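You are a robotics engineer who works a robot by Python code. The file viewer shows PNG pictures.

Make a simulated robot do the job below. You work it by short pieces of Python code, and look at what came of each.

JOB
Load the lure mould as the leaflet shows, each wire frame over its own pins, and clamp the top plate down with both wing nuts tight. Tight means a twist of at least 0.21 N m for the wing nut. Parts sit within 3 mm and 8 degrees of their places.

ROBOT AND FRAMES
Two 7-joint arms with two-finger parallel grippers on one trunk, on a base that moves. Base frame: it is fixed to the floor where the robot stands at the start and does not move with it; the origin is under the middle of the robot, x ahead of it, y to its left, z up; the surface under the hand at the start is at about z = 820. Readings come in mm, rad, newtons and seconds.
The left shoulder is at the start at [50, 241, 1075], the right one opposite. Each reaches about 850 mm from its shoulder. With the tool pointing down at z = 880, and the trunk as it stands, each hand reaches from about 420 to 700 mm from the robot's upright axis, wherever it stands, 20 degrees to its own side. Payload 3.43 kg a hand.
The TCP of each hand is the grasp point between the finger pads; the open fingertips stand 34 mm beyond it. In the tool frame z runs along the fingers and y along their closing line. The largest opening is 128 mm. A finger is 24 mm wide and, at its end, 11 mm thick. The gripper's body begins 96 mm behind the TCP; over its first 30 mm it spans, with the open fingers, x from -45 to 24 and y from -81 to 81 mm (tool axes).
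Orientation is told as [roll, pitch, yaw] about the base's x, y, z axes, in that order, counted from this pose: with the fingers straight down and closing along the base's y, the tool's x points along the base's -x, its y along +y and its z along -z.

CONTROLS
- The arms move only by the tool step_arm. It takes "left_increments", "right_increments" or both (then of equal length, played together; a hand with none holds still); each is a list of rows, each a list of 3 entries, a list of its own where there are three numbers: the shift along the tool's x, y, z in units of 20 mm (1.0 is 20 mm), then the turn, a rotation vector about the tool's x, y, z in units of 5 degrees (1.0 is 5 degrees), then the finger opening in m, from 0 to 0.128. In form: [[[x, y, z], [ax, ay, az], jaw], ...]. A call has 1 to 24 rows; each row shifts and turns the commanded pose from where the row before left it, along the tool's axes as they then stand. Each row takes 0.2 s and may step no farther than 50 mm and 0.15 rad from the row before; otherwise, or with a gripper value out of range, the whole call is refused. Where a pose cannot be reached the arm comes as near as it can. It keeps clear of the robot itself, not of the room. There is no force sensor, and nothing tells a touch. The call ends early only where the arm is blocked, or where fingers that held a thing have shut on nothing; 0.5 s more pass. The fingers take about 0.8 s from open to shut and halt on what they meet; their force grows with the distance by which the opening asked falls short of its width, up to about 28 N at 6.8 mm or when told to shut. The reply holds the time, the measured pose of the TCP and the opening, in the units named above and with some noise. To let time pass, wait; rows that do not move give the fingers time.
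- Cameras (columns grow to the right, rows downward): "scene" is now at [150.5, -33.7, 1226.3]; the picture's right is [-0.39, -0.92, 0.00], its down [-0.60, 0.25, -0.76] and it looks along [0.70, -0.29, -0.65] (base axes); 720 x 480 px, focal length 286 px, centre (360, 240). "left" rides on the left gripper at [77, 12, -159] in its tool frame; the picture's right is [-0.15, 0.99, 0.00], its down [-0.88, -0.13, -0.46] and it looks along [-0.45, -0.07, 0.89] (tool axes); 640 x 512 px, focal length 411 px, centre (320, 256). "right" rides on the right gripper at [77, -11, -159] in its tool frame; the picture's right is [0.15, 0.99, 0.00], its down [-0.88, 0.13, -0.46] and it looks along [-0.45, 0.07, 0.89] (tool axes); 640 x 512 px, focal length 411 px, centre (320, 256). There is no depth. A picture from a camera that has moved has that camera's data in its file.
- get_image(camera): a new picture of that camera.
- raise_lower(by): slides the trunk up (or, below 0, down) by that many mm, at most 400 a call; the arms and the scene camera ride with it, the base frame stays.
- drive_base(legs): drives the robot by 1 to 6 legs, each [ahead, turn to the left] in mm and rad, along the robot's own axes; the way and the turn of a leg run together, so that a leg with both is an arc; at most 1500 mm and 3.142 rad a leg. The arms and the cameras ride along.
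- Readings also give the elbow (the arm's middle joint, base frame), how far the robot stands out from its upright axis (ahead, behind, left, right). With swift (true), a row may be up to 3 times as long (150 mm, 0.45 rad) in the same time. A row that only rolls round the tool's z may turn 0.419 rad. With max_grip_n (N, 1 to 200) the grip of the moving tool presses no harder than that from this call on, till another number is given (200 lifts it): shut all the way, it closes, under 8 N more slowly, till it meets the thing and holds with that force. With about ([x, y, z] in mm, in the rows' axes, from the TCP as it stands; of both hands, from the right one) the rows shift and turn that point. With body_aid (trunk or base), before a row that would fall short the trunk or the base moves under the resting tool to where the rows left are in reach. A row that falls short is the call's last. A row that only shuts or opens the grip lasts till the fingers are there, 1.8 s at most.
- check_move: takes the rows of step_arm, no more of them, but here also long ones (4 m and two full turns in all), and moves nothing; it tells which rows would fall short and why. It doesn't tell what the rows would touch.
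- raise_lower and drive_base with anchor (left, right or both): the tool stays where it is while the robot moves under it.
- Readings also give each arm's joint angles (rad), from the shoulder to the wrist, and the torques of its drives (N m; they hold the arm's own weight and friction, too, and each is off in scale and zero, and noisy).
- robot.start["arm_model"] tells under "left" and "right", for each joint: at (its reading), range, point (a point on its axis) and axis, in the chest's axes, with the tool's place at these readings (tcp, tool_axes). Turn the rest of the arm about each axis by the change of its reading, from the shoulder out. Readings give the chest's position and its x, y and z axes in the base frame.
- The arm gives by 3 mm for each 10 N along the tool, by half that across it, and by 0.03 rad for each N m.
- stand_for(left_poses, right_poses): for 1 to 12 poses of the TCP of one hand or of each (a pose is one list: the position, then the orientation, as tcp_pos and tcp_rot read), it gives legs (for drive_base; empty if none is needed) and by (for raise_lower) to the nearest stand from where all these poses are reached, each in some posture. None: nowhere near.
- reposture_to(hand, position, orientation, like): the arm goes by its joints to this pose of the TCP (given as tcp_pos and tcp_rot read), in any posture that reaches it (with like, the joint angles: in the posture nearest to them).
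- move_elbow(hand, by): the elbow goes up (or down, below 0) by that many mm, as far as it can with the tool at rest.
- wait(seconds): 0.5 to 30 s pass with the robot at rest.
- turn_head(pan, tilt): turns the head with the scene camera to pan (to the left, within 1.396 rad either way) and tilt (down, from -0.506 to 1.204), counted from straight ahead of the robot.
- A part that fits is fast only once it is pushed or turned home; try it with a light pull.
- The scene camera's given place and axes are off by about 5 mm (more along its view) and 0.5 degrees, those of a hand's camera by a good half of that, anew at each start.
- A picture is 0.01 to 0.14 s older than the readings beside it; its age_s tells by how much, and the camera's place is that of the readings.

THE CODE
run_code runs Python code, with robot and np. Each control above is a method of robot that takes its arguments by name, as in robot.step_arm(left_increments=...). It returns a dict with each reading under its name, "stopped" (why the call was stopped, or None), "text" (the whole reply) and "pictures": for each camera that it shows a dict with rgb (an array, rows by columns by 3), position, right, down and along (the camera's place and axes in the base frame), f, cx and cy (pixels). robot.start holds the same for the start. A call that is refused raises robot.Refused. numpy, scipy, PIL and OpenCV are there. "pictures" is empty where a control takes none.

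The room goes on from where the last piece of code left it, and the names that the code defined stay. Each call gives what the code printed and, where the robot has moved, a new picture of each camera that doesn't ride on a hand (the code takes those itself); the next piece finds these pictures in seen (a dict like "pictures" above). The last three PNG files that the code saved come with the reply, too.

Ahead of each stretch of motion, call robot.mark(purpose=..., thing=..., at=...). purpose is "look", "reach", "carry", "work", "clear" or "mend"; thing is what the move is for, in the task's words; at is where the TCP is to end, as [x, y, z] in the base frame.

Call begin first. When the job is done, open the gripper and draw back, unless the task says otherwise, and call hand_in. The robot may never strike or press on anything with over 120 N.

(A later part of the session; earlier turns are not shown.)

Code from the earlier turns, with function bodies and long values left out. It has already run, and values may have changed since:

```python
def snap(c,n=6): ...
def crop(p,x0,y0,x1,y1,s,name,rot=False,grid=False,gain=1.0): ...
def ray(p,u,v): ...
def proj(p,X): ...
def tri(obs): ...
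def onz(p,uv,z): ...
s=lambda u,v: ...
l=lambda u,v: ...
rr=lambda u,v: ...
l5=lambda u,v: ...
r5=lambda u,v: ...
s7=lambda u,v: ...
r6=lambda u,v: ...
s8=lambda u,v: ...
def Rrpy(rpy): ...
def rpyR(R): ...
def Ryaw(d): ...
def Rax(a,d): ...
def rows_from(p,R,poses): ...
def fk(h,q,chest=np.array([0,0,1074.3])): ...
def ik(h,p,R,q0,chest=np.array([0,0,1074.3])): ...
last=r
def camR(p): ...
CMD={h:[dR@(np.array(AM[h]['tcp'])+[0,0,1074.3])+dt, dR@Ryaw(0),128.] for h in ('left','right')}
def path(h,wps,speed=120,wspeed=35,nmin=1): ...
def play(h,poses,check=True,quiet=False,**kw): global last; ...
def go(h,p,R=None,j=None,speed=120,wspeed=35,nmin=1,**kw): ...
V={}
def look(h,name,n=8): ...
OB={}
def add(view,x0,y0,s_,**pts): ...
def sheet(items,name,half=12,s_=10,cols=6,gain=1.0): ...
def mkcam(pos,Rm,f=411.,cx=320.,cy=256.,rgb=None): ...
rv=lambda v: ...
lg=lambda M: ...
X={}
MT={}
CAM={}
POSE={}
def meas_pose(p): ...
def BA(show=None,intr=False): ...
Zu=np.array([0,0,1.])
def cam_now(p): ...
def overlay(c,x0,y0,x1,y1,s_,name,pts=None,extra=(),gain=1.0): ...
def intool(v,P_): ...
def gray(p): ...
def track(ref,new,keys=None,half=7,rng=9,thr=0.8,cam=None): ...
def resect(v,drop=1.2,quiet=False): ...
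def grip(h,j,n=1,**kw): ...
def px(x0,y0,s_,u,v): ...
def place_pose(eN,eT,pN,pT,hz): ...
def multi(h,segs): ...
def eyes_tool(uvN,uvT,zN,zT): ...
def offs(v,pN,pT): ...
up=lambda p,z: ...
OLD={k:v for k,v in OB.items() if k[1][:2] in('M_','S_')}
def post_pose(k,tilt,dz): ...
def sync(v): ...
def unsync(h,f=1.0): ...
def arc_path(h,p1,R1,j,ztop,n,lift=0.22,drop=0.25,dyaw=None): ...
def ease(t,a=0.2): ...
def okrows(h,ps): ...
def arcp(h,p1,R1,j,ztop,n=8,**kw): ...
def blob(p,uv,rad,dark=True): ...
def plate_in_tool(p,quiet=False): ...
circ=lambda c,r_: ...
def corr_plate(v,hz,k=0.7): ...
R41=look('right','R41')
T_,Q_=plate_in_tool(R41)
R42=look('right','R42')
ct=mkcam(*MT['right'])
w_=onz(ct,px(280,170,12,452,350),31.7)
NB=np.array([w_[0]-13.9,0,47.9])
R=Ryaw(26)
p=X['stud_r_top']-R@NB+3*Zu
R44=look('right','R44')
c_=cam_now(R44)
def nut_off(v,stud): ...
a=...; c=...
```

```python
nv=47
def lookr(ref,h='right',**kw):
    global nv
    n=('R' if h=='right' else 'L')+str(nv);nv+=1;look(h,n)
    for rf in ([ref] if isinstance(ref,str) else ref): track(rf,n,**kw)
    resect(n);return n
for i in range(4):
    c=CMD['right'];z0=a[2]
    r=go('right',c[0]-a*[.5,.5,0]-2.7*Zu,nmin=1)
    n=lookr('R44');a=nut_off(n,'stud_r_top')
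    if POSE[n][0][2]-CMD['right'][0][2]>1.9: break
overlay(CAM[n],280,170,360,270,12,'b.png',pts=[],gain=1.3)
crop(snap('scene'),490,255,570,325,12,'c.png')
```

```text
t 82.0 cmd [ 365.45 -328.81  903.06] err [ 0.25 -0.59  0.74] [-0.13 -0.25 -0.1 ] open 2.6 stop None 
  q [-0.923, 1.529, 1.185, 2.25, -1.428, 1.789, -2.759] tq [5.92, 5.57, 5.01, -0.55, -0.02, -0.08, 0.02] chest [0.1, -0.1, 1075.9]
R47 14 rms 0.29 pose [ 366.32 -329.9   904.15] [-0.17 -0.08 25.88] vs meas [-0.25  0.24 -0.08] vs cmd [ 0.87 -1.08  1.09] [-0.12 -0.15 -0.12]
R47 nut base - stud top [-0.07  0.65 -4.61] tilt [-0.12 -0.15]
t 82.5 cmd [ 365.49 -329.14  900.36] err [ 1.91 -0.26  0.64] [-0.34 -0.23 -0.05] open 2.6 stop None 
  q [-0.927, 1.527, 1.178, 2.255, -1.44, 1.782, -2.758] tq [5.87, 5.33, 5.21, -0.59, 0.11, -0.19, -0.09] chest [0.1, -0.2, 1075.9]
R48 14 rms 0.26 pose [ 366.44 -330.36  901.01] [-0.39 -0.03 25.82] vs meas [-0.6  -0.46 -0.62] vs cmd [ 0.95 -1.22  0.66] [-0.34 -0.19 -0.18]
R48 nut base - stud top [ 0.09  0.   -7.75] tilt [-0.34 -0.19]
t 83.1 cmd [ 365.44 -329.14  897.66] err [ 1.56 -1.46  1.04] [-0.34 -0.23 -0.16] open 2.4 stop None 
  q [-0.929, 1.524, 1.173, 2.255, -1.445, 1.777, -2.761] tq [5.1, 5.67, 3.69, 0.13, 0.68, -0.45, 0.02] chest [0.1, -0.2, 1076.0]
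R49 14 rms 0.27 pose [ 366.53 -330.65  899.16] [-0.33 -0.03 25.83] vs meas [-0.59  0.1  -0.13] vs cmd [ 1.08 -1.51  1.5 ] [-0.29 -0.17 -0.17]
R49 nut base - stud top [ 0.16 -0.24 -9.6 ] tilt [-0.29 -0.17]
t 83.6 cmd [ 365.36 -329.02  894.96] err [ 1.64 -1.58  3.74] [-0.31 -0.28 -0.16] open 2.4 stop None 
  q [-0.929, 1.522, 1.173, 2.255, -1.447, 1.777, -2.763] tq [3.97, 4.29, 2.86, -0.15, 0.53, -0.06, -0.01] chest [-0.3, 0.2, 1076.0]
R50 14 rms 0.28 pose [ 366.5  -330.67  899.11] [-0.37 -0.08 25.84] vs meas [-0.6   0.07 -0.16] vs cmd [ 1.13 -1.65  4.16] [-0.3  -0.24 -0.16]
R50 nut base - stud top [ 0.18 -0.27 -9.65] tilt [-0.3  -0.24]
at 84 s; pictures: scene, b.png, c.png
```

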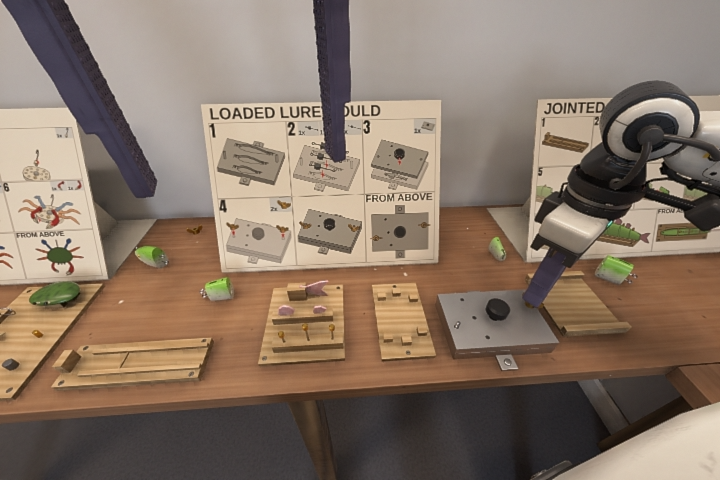

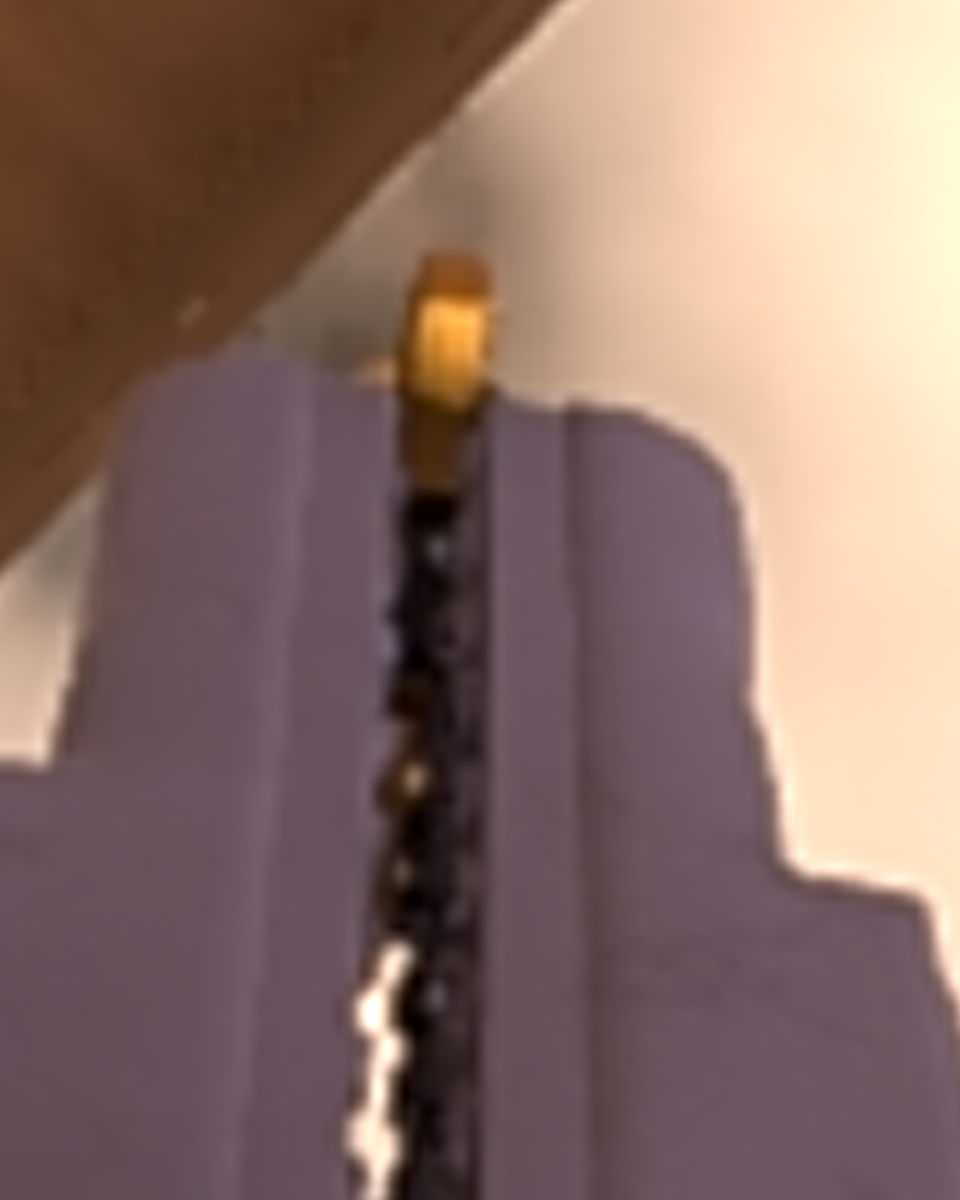

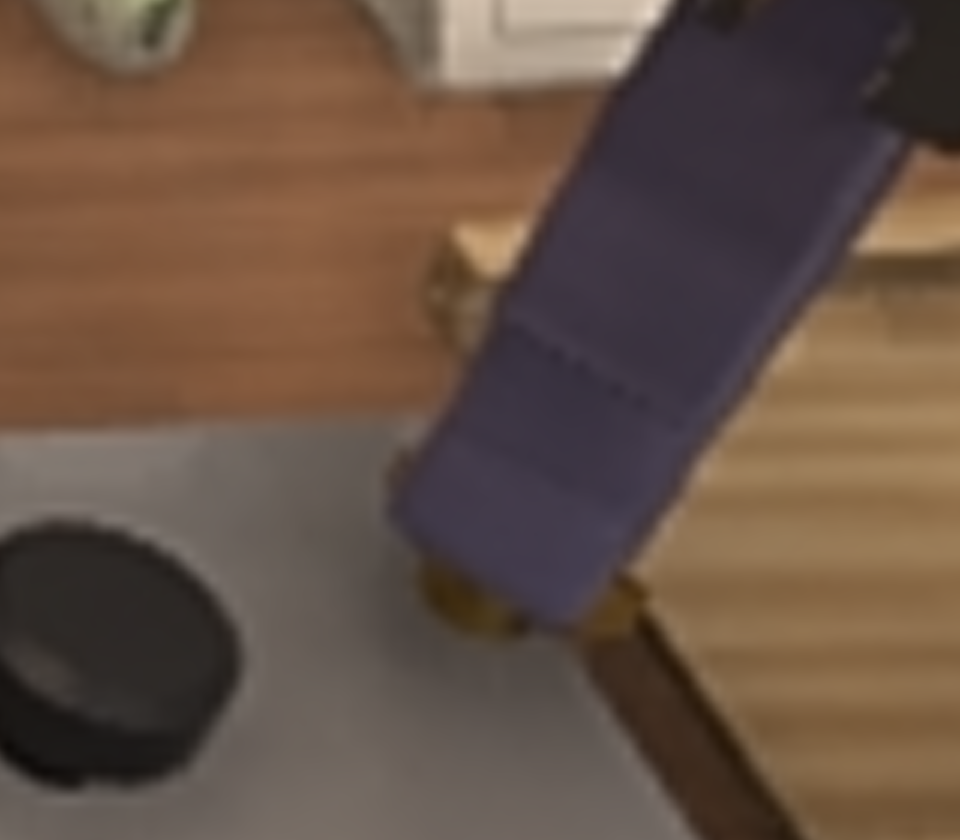

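```python
def turn(h,deg,step=15,pre=None,**kw):
    c=CMD[h];ps=[];p=c[0];R=c[1];done=0
    if pre is not None:
        done=np.sign(deg)*min(abs(deg),8);p=p+pre;ps.append((p,R@Rax(Zu,done),c[2]))
    n=int(np.ceil(abs(deg-done)/step-1e-6))
    for i in range(1,n+1): ps.append((p,R@Rax(Zu,done+(deg-done)*i/n),c[2]))
    return play(h,ps,**kw)
_rf=rows_from
def rows_from(p,R,poses):
    return [[[0.0 if abs(v)<1e-7 else v for v in a],[0.0 if abs(v)<1e-7 else v for v in b],j] for a,b,j in _rf(p,R,poses)]
robot.mark(purpose='work',thing='first wing nut',at=list(up(X['stud_r_top'],895.5)))
r=turn('right',98,pre=np.array([0,0,1.0]))
KS=['sp','rack','tab','pp','rest','stud_l','screw']
n=lookr(['R7','R36','R41','R44'],keys=KS);a=nut_off(n,'stud_r_top')
overlay(CAM[n],0,0,640,400,2,'a.png',pts=[k for v,k in OB if v==n]);overlay(CAM[n],280,170,360,270,12,'b.png',pts=[],gain=1.3)
crop(snap('scene'),490,255,570,325,12,'c.png')
```

```text
t 85.4 cmd [ 365.36 -329.02  895.96] err [ 0.54 -2.38  2.44] [-0.46 -0.27 -0.08] open 2.4 stop None 
  q [-0.833, 1.522, 1.077, 2.255, -1.45, 1.784, -1.051] tq [4.53, 5.0, 2.87, 0.96, 1.02, -1.31, 0.05] chest [-0.4, -0.3, 1075.9]
R51 12 rms 0.49 pose [ 366.03 -330.92  898.95] [  0.12  -0.53 -72.01] vs meas [0.44 0.32 0.25] vs cmd [ 0.66 -1.9   2.99] [-0.47 -0.28 -0.01]
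R51 nut base - stud top [-0.   -0.09 -9.81] tilt [-0.47 -0.28]
at 85 s; pictures: scene, a.png, b.png, c.png
```

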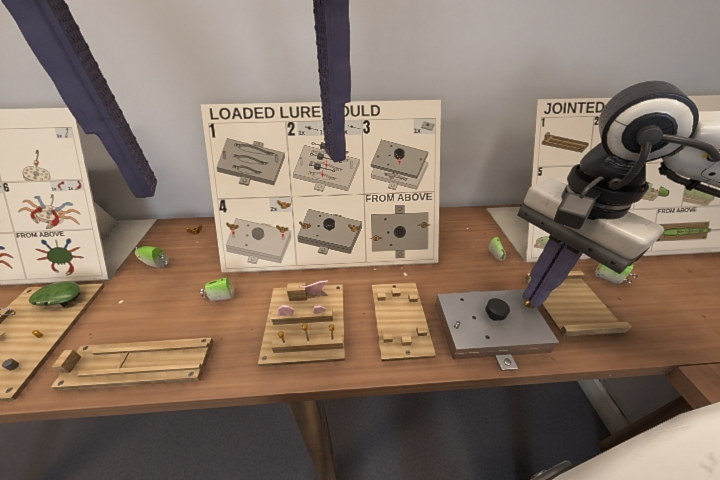

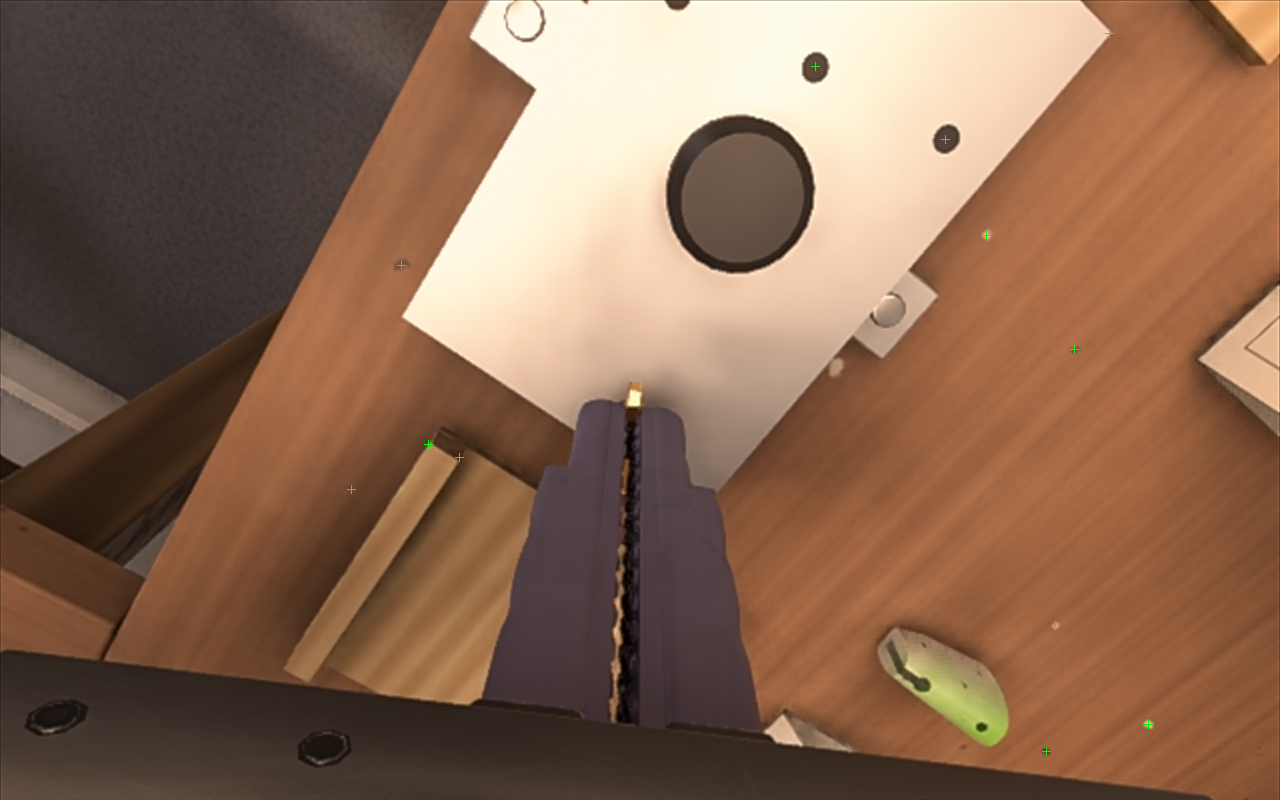

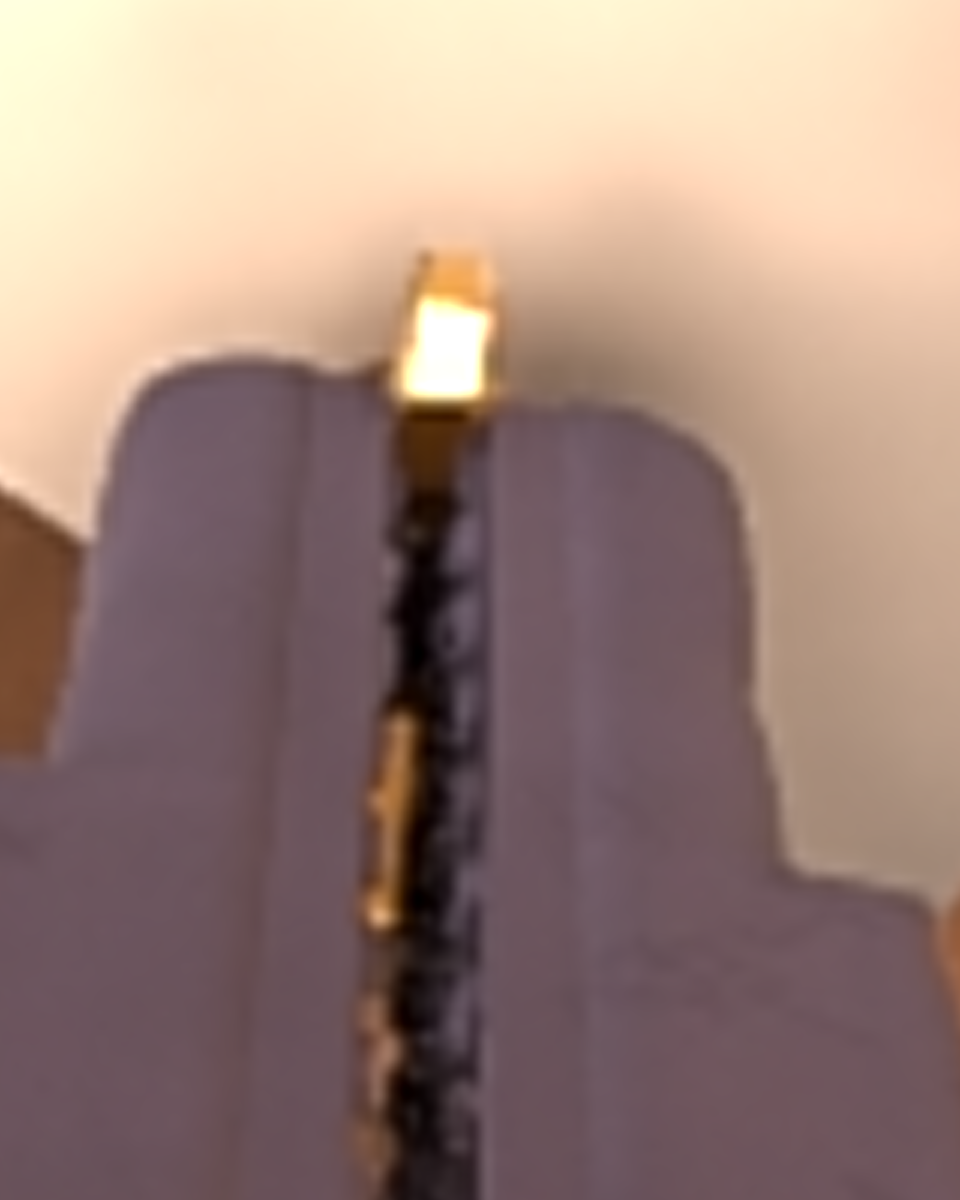

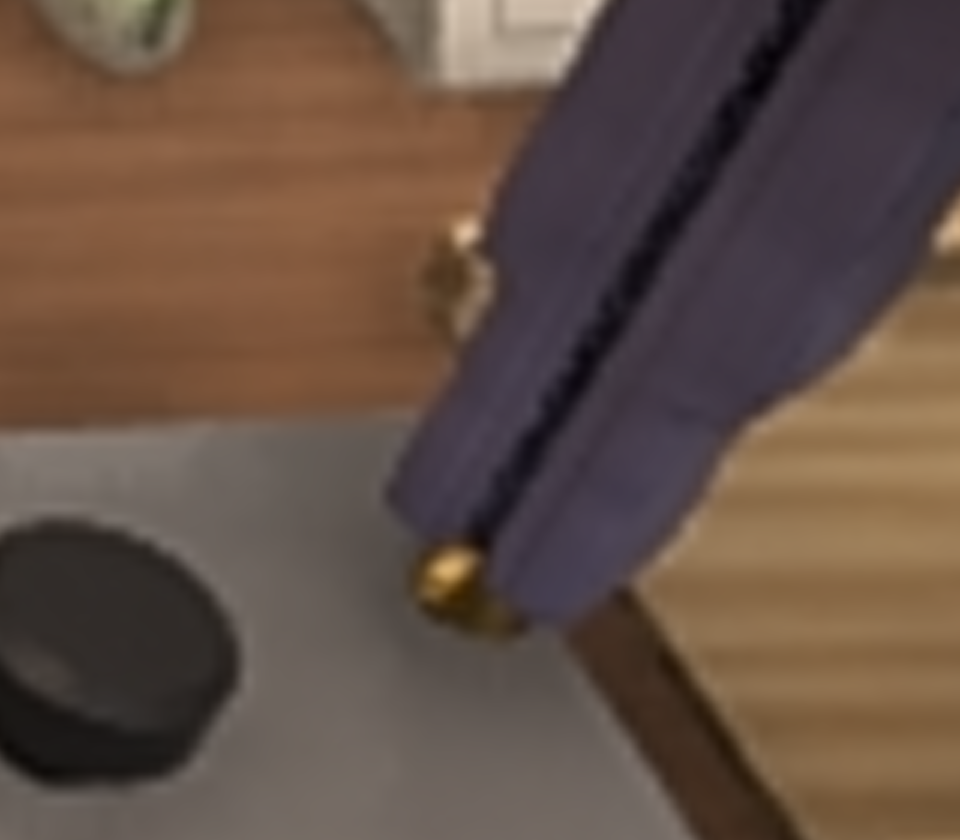

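```python
def side_force(h,rd=None,zc=42):
    rd=rd or last;q=np.array(rd[h+'_joint angles']);tq=np.array(rd[h+'_joint torques'])
    p0,R0,_=fk(h,q);J=[]
    for i in (4,5):
        d=np.zeros(7);d[i]=1e-4;p1,R1,_=fk(h,q+d);J.append(((p1+R1@[0,0,zc])-(p0+R0@[0,0,zc]))[:2]/1e-4/1000)
    Fc=np.linalg.solve(np.array(J),tq[4:6]-([0,-0.1] if h=='right' else [0,0]))
    return np.array(rd['chest axes']).T@np.r_[Fc,0]
Fs=side_force('right');print(Fs)
r=turn('right',112,pre=-0.15*Fs+[0,0,0.3]);Fs=side_force('right');print(Fs)
n=lookr(['R25','R51'],keys=KS);a=nut_off(n,'stud_r_top')
overlay(CAM[n],0,0,640,400,2,'a.png',pts=[k for v,k in OB if v==n])
if abs(r['right_joint torques'][6])<0.15:
    r=turn('right',110,pre=-0.1*Fs);Fs=side_force('right');print(Fs)
    n=lookr(['R44','R35',n],keys=KS);a=nut_off(n,'stud_r_top')
    overlay(CAM[n],0,0,640,400,2,'b.png',pts=[k for v,k in OB if v==n])
crop(snap('scene'),490,255,570,325,12,'c.png')
```

```text
[0.15 5.75 0.  ]
t 87.5 cmd [ 365.34 -329.88  896.25] err [ 0.06 -1.32  1.75] [0.08 0.28 0.13] open 2.4 stop None 
  q [-0.733, 1.515, 0.979, 2.246, -1.442, 1.789, 0.892] tq [5.58, 6.2, 4.73, -0.66, -0.47, -0.53, -0.01] chest [-0.4, 0.2, 1075.9]
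[ 2.32 -0.04  0.  ]
dropped [('pp_g2', np.float64(1.3)), ('rest2', np.float64(1.4))]
R52 4 rms 0.39 pose [ 365.93 -330.88  898.68] [ -0.06  -0.33 176.09] vs meas [ 0.19 -0.76  0.43] vs cmd [ 0.59 -1.    2.42] [0.09 0.32 0.09]
R52 nut base - stud top [ -0.07  -0.01 -10.08] tilt [0.09 0.32]
t 89.4 cmd [ 365.11 -329.87  896.25] err [ 1.29 -1.13  2.75] [ 0.06 -0.28  0.35] open 2.4 stop None 
  q [-0.698, 1.506, 0.942, 2.255, -1.456, 1.785, 2.81] tq [4.71, 5.33, 3.51, -0.08, 0.16, 0.43, 0.05] chest [0.1, 0.9, 1077.2]
[-1.73 -1.    0.  ]
R53 10 rms 0.37 pose [ 366.19 -330.7   898.41] [-0.21 -0.17 66.37] vs meas [ 0.08  0.65 -0.33] vs cmd [ 1.08 -0.83  2.15] [ 0.07 -0.26  0.37]
R53 nut base - stud top [  0.1   -0.19 -10.36] tilt [ 0.07 -0.26]
at 89 s; pictures: scene, a.png, b.png, c.png
```

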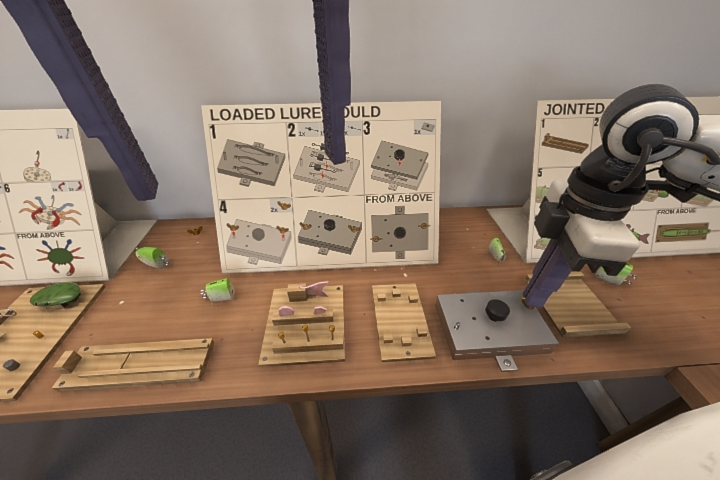

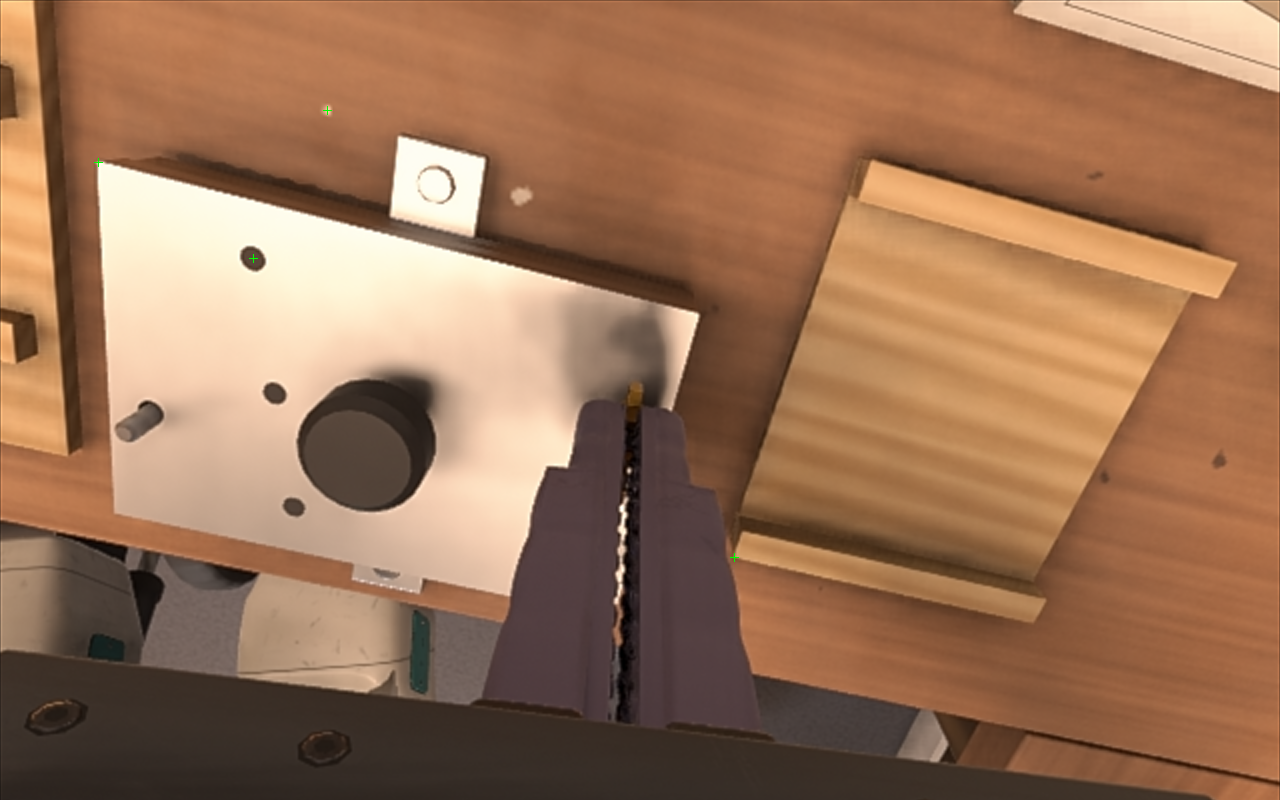

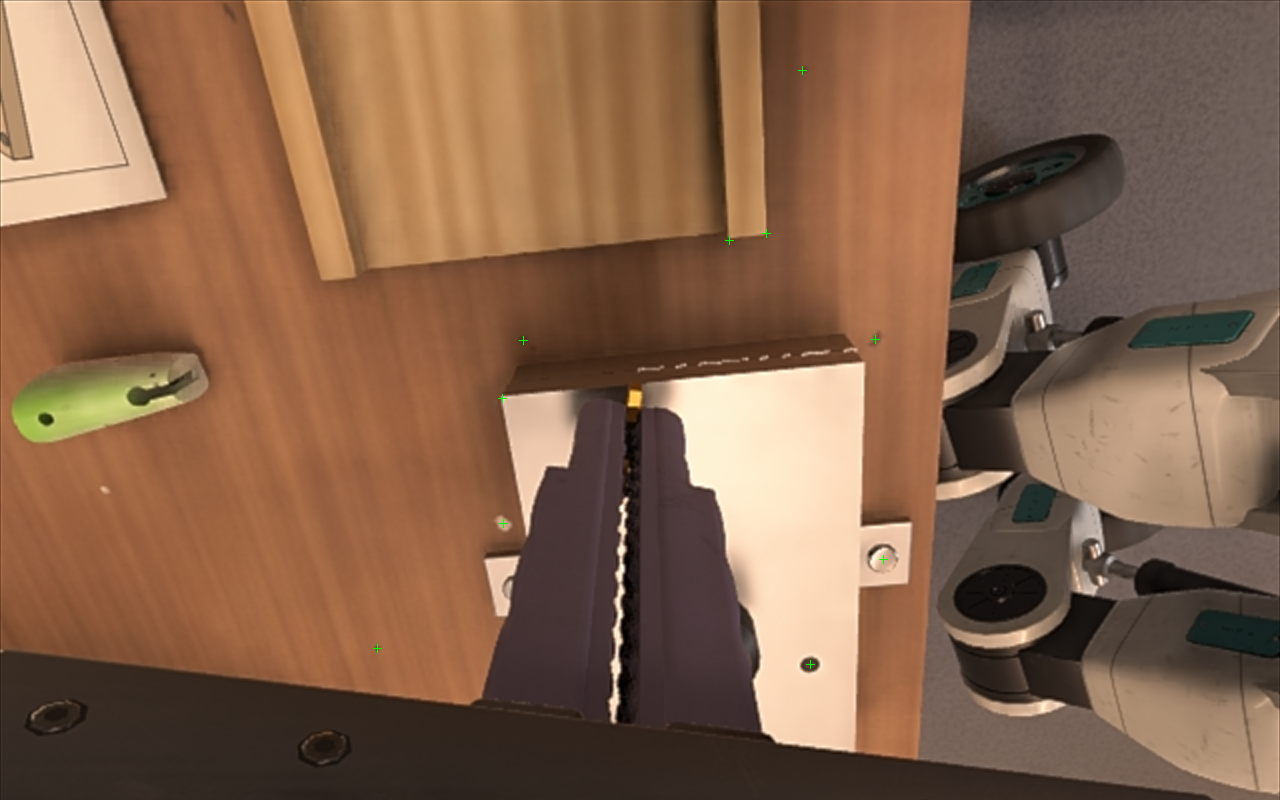

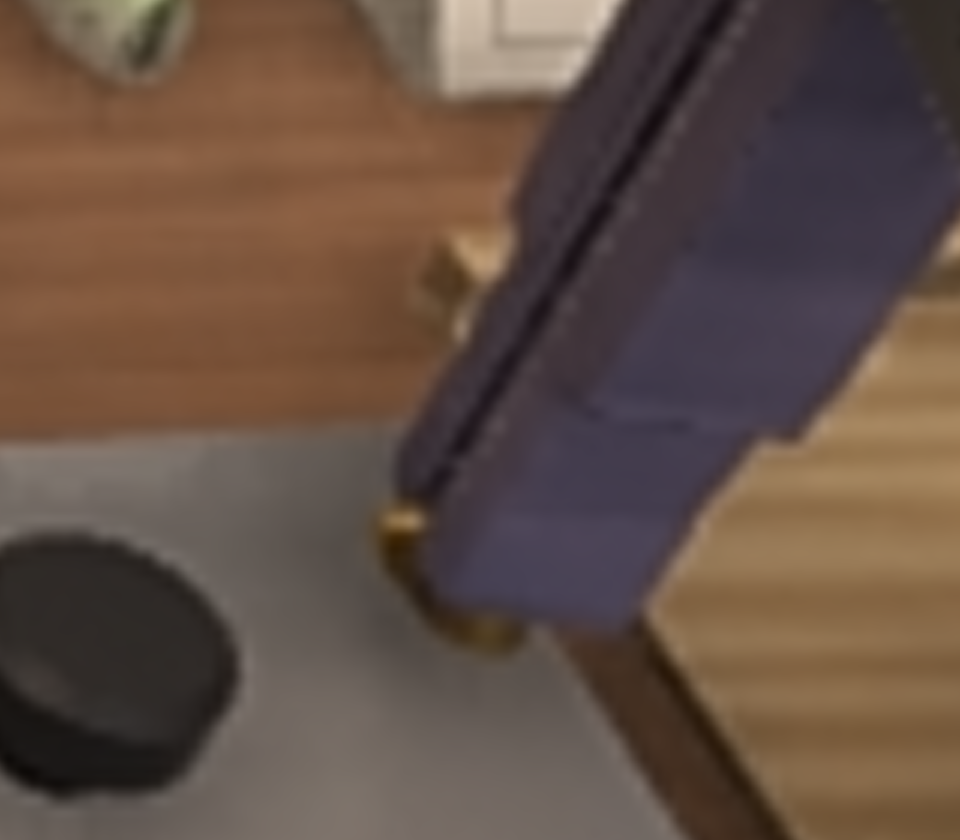

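```python
r=turn('right',6,pre=np.array([0.25,0.15,3.6]))
n=lookr(['R53'],keys=KS);a=nut_off(n,'stud_r_top')
overlay(CAM[n],280,170,360,270,12,'b.png',pts=[],gain=1.3)
```

```text
t 90.0 cmd [ 365.36 -329.72  899.85] err [ 1.24 -1.38 -0.85] [ 0.23 -0.06  0.22] open 2.4 stop None 
  q [-0.693, 1.51, 0.937, 2.253, -1.452, 1.785, 2.916] tq [6.89, 7.69, 5.67, -0.17, 0.45, 0.33, 0.06] chest [0.5, 0.4, 1077.0]
R54 10 rms 0.37 pose [ 366.38 -330.78  898.3 ] [ 0.05 -0.2  60.35] vs meas [-0.2   0.39 -0.34] vs cmd [ 1.02 -1.05 -1.56] [ 0.2  -0.06  0.35]
R54 nut base - stud top [  0.08  -0.14 -10.46] tilt [ 0.2  -0.06]
at 90 s; pictures: scene, b.png
```

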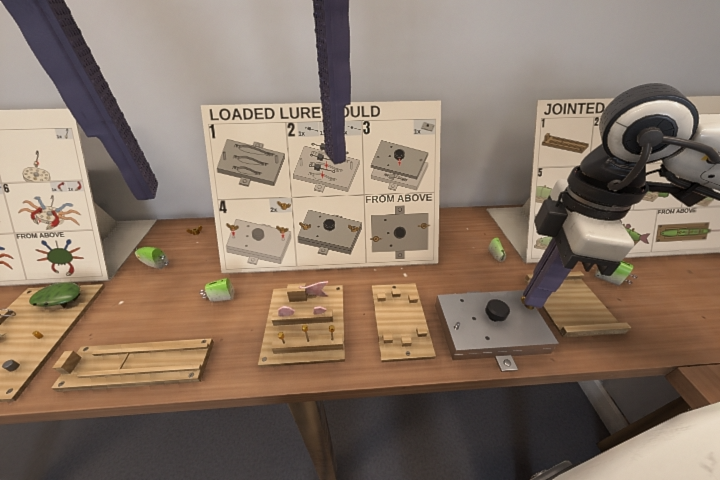

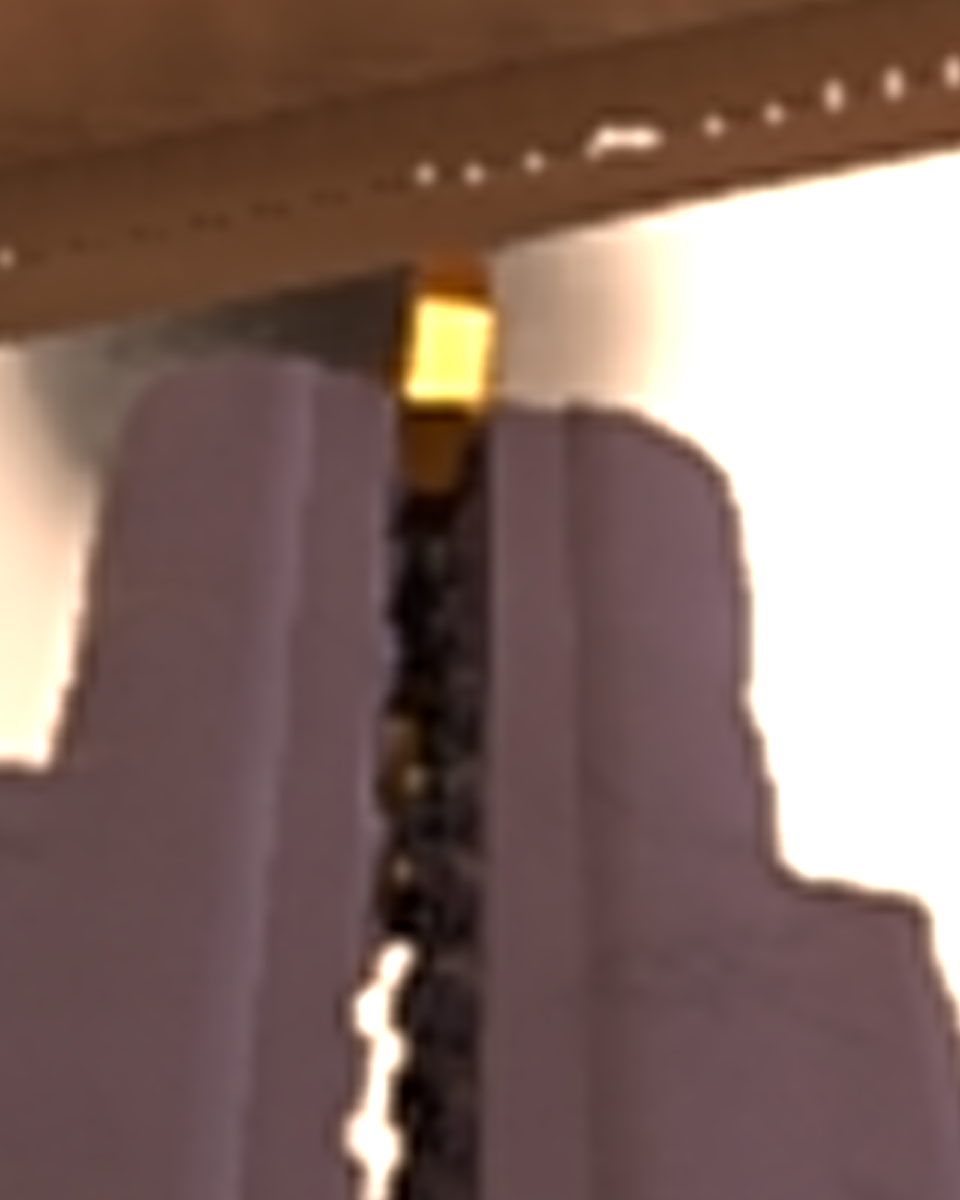

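```python
def rewind(h,deg,z,j=40,dxy=(0,0)):
    c=CMD[h];p=up(c[0],z)+[dxy[0],dxy[1],0];n=int(np.ceil(deg/23))
    ps=[(p,c[1],j),(p,c[1],j)]+[(p,c[1]@Rax(Zu,-deg*i/n),j) for i in range(1,n+1)]
    ps=[(p,c[1],c[2])]+ps[1:]
    return play(h,ps)
robot.mark(purpose='work',thing='first wing nut',at=list(up(X['stud_r_top'],897)))
r=rewind('right',332,897.4)
n=lookr(['R44'],keys=KS);a=nut_off(n,'stud_r_top')
overlay(CAM[n],260,170,380,270,10,'b.png',pts=['stud_r_top'],gain=1.2)
crop(snap('scene'),490,255,570,325,12,'c.png')
```

```text
t 94.5 cmd [ 365.36 -329.72  897.4 ] err [-0.56 -0.58 -0.6 ] [ 0.1  -0.27 -0.03] open 40.2 stop None 
  q [-0.569, 1.492, 0.806, 2.262, -1.473, 1.789, -2.869] tq [6.71, 8.6, 5.28, -0.9, 0.07, 0.01, -0.04] chest [-0.5, 0.2, 1080.1]
dropped [('sp13', np.float64(11.5))]
R55 9 rms 0.28 pose [ 365.46 -330.64  896.56] [-0.11 -0.24 31.89] vs meas [ 0.2  -0.06 -0.7 ] vs cmd [ 0.1  -0.92 -0.84] [ 0.03 -0.26 -0.11]
R55 nut base - stud top [ -0.81  -0.   -12.2 ] tilt [ 0.03 -0.26]
at 94 s; pictures: scene, b.png, c.png
```

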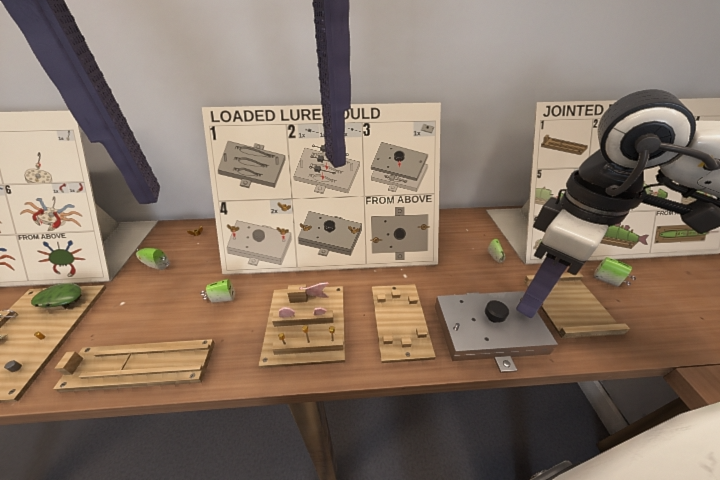

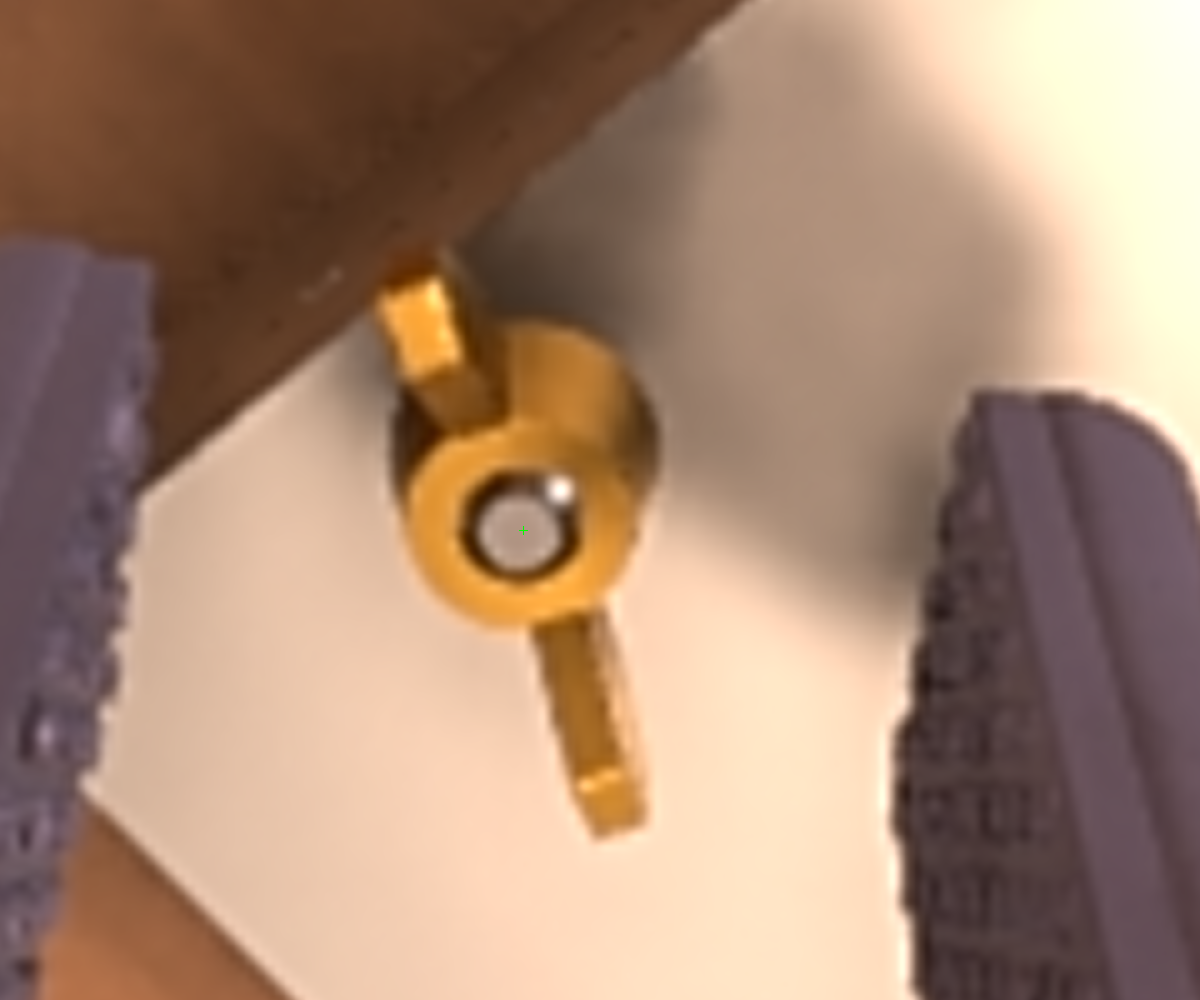

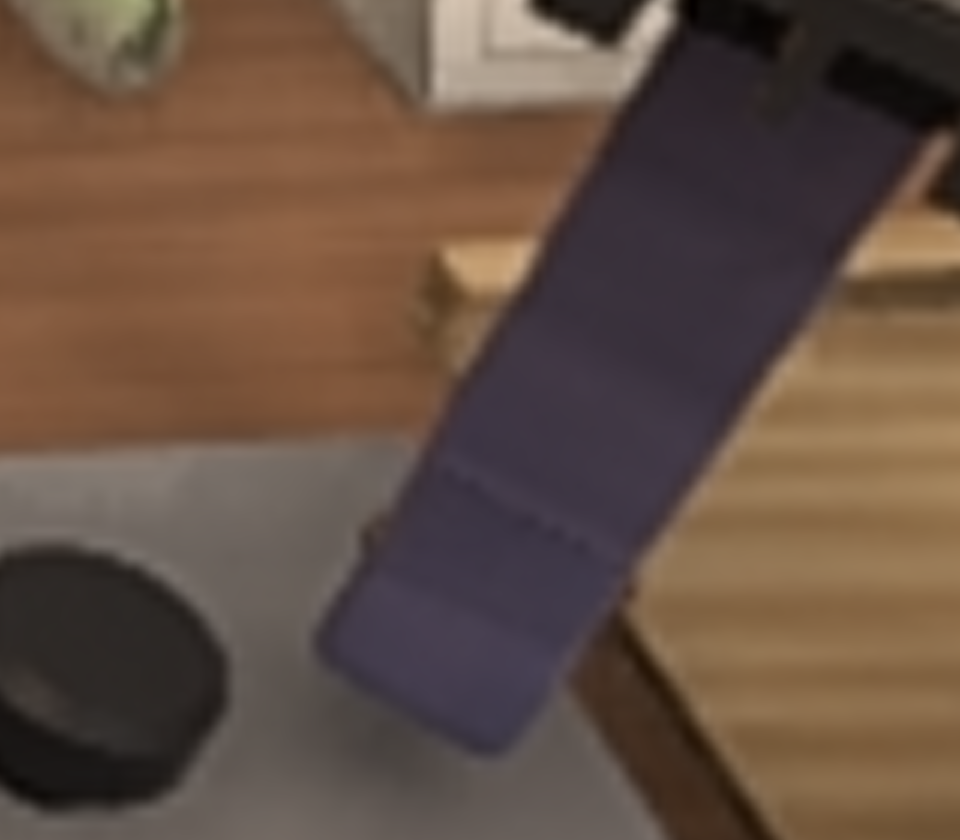

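```python
c=CMD['right'];g=c[0]+[0.3,0,1.0]
r=play('right',[(g,c[1],40),(g,c[1],0)])
n=lookr(['R44'],keys=KS);a=nut_off(n,'stud_r_top');Fs=side_force('right');print(Fs)
overlay(CAM[n],280,170,360,270,12,'a.png',pts=[],gain=1.2)
if 1.8<r['right_opening']<3.4:
    for deg,ref in ((200,['R52','R51','R25']),(130,['R53','R54'])):
        r=turn('right',deg,step=20,pre=-0.1*Fs+[0,0,-0.4]);Fs=side_force('right');print(Fs)
        n=lookr(ref,keys=KS);a=nut_off(n,'stud_r_top')
        if r['right_joint torques'][6]>0.15 or r['right_opening']>3.2: break
overlay(CAM[n],280,170,360,270,12,'b.png',pts=[],gain=1.2)
```

```text
t 95.4 cmd [ 365.66 -329.72  898.4 ] err [ 0.14 -0.58 -0.1 ] [ 0.04 -0.18  0.09] open 2.2 stop None 
  q [-0.565, 1.497, 0.808, 2.258, -1.468, 1.794, -2.871] tq [5.65, 7.2, 5.1, 0.24, 0.34, -0.19, 0.01] chest [-0.4, 0.1, 1080.1]
R56 12 rms 0.24 pose [ 365.98 -331.11  898.48] [-0.08 -0.1  31.96] vs meas [-0.08 -0.   -0.42] vs cmd [ 0.32 -1.38  0.08] [-0.02 -0.13 -0.04]
R56 nut base - stud top [ -0.41  -0.52 -10.28] tilt [-0.02 -0.13]
[-0.7   1.09  0.  ]
t 98.0 cmd [ 365.73 -329.83  898.  ] err [-0.03 -0.87  0.1 ] [ 0.08 -0.1  -0.11] open 2.3 stop None 
  q [-0.553, 1.501, 0.794, 2.253, -1.464, 1.794, 0.62] tq [5.82, 8.03, 4.62, -0.18, 0.01, -0.15, 0.01] chest [0.2, -0.4, 1079.5]
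[0.09 0.16 0.  ]
R57 3 rms 0.68 pose [ 366.07 -330.76  898.52] [  -0.04    0.01 -168.16] vs meas [0.08 0.1  0.21] vs cmd [ 0.34 -0.93  0.52] [ 0.05 -0.   -0.16]
R57 nut base - stud top [  0.34   0.19 -10.24] tilt [ 0.05 -0.  ]
t 100.0 cmd [ 365.72 -329.85  897.6 ] err [-0.22 -0.75  0.2 ] [-0.06 -0.23  0.11] open 2.3 stop None 
  q [-0.471, 1.491, 0.717, 2.258, -1.473, 1.803, 2.889] tq [5.92, 7.48, 4.5, -0.49, -0.05, -0.13, 0.04] chest [0.1, -0.3, 1079.5]
[ 0.21 -0.05  0.  ]
R58 10 rms 0.39 pose [ 366.05 -331.2   897.6 ] [-0.21 -0.03 62.05] vs meas [-0.19 -0.02  0.09] vs cmd [ 0.33 -1.36  0.  ] [-0.07 -0.2   0.05]
R58 nut base - stud top [ -0.11  -0.8  -11.16] tilt [-0.07 -0.2 ]
at 100 s; pictures: scene, a.png, b.png
```

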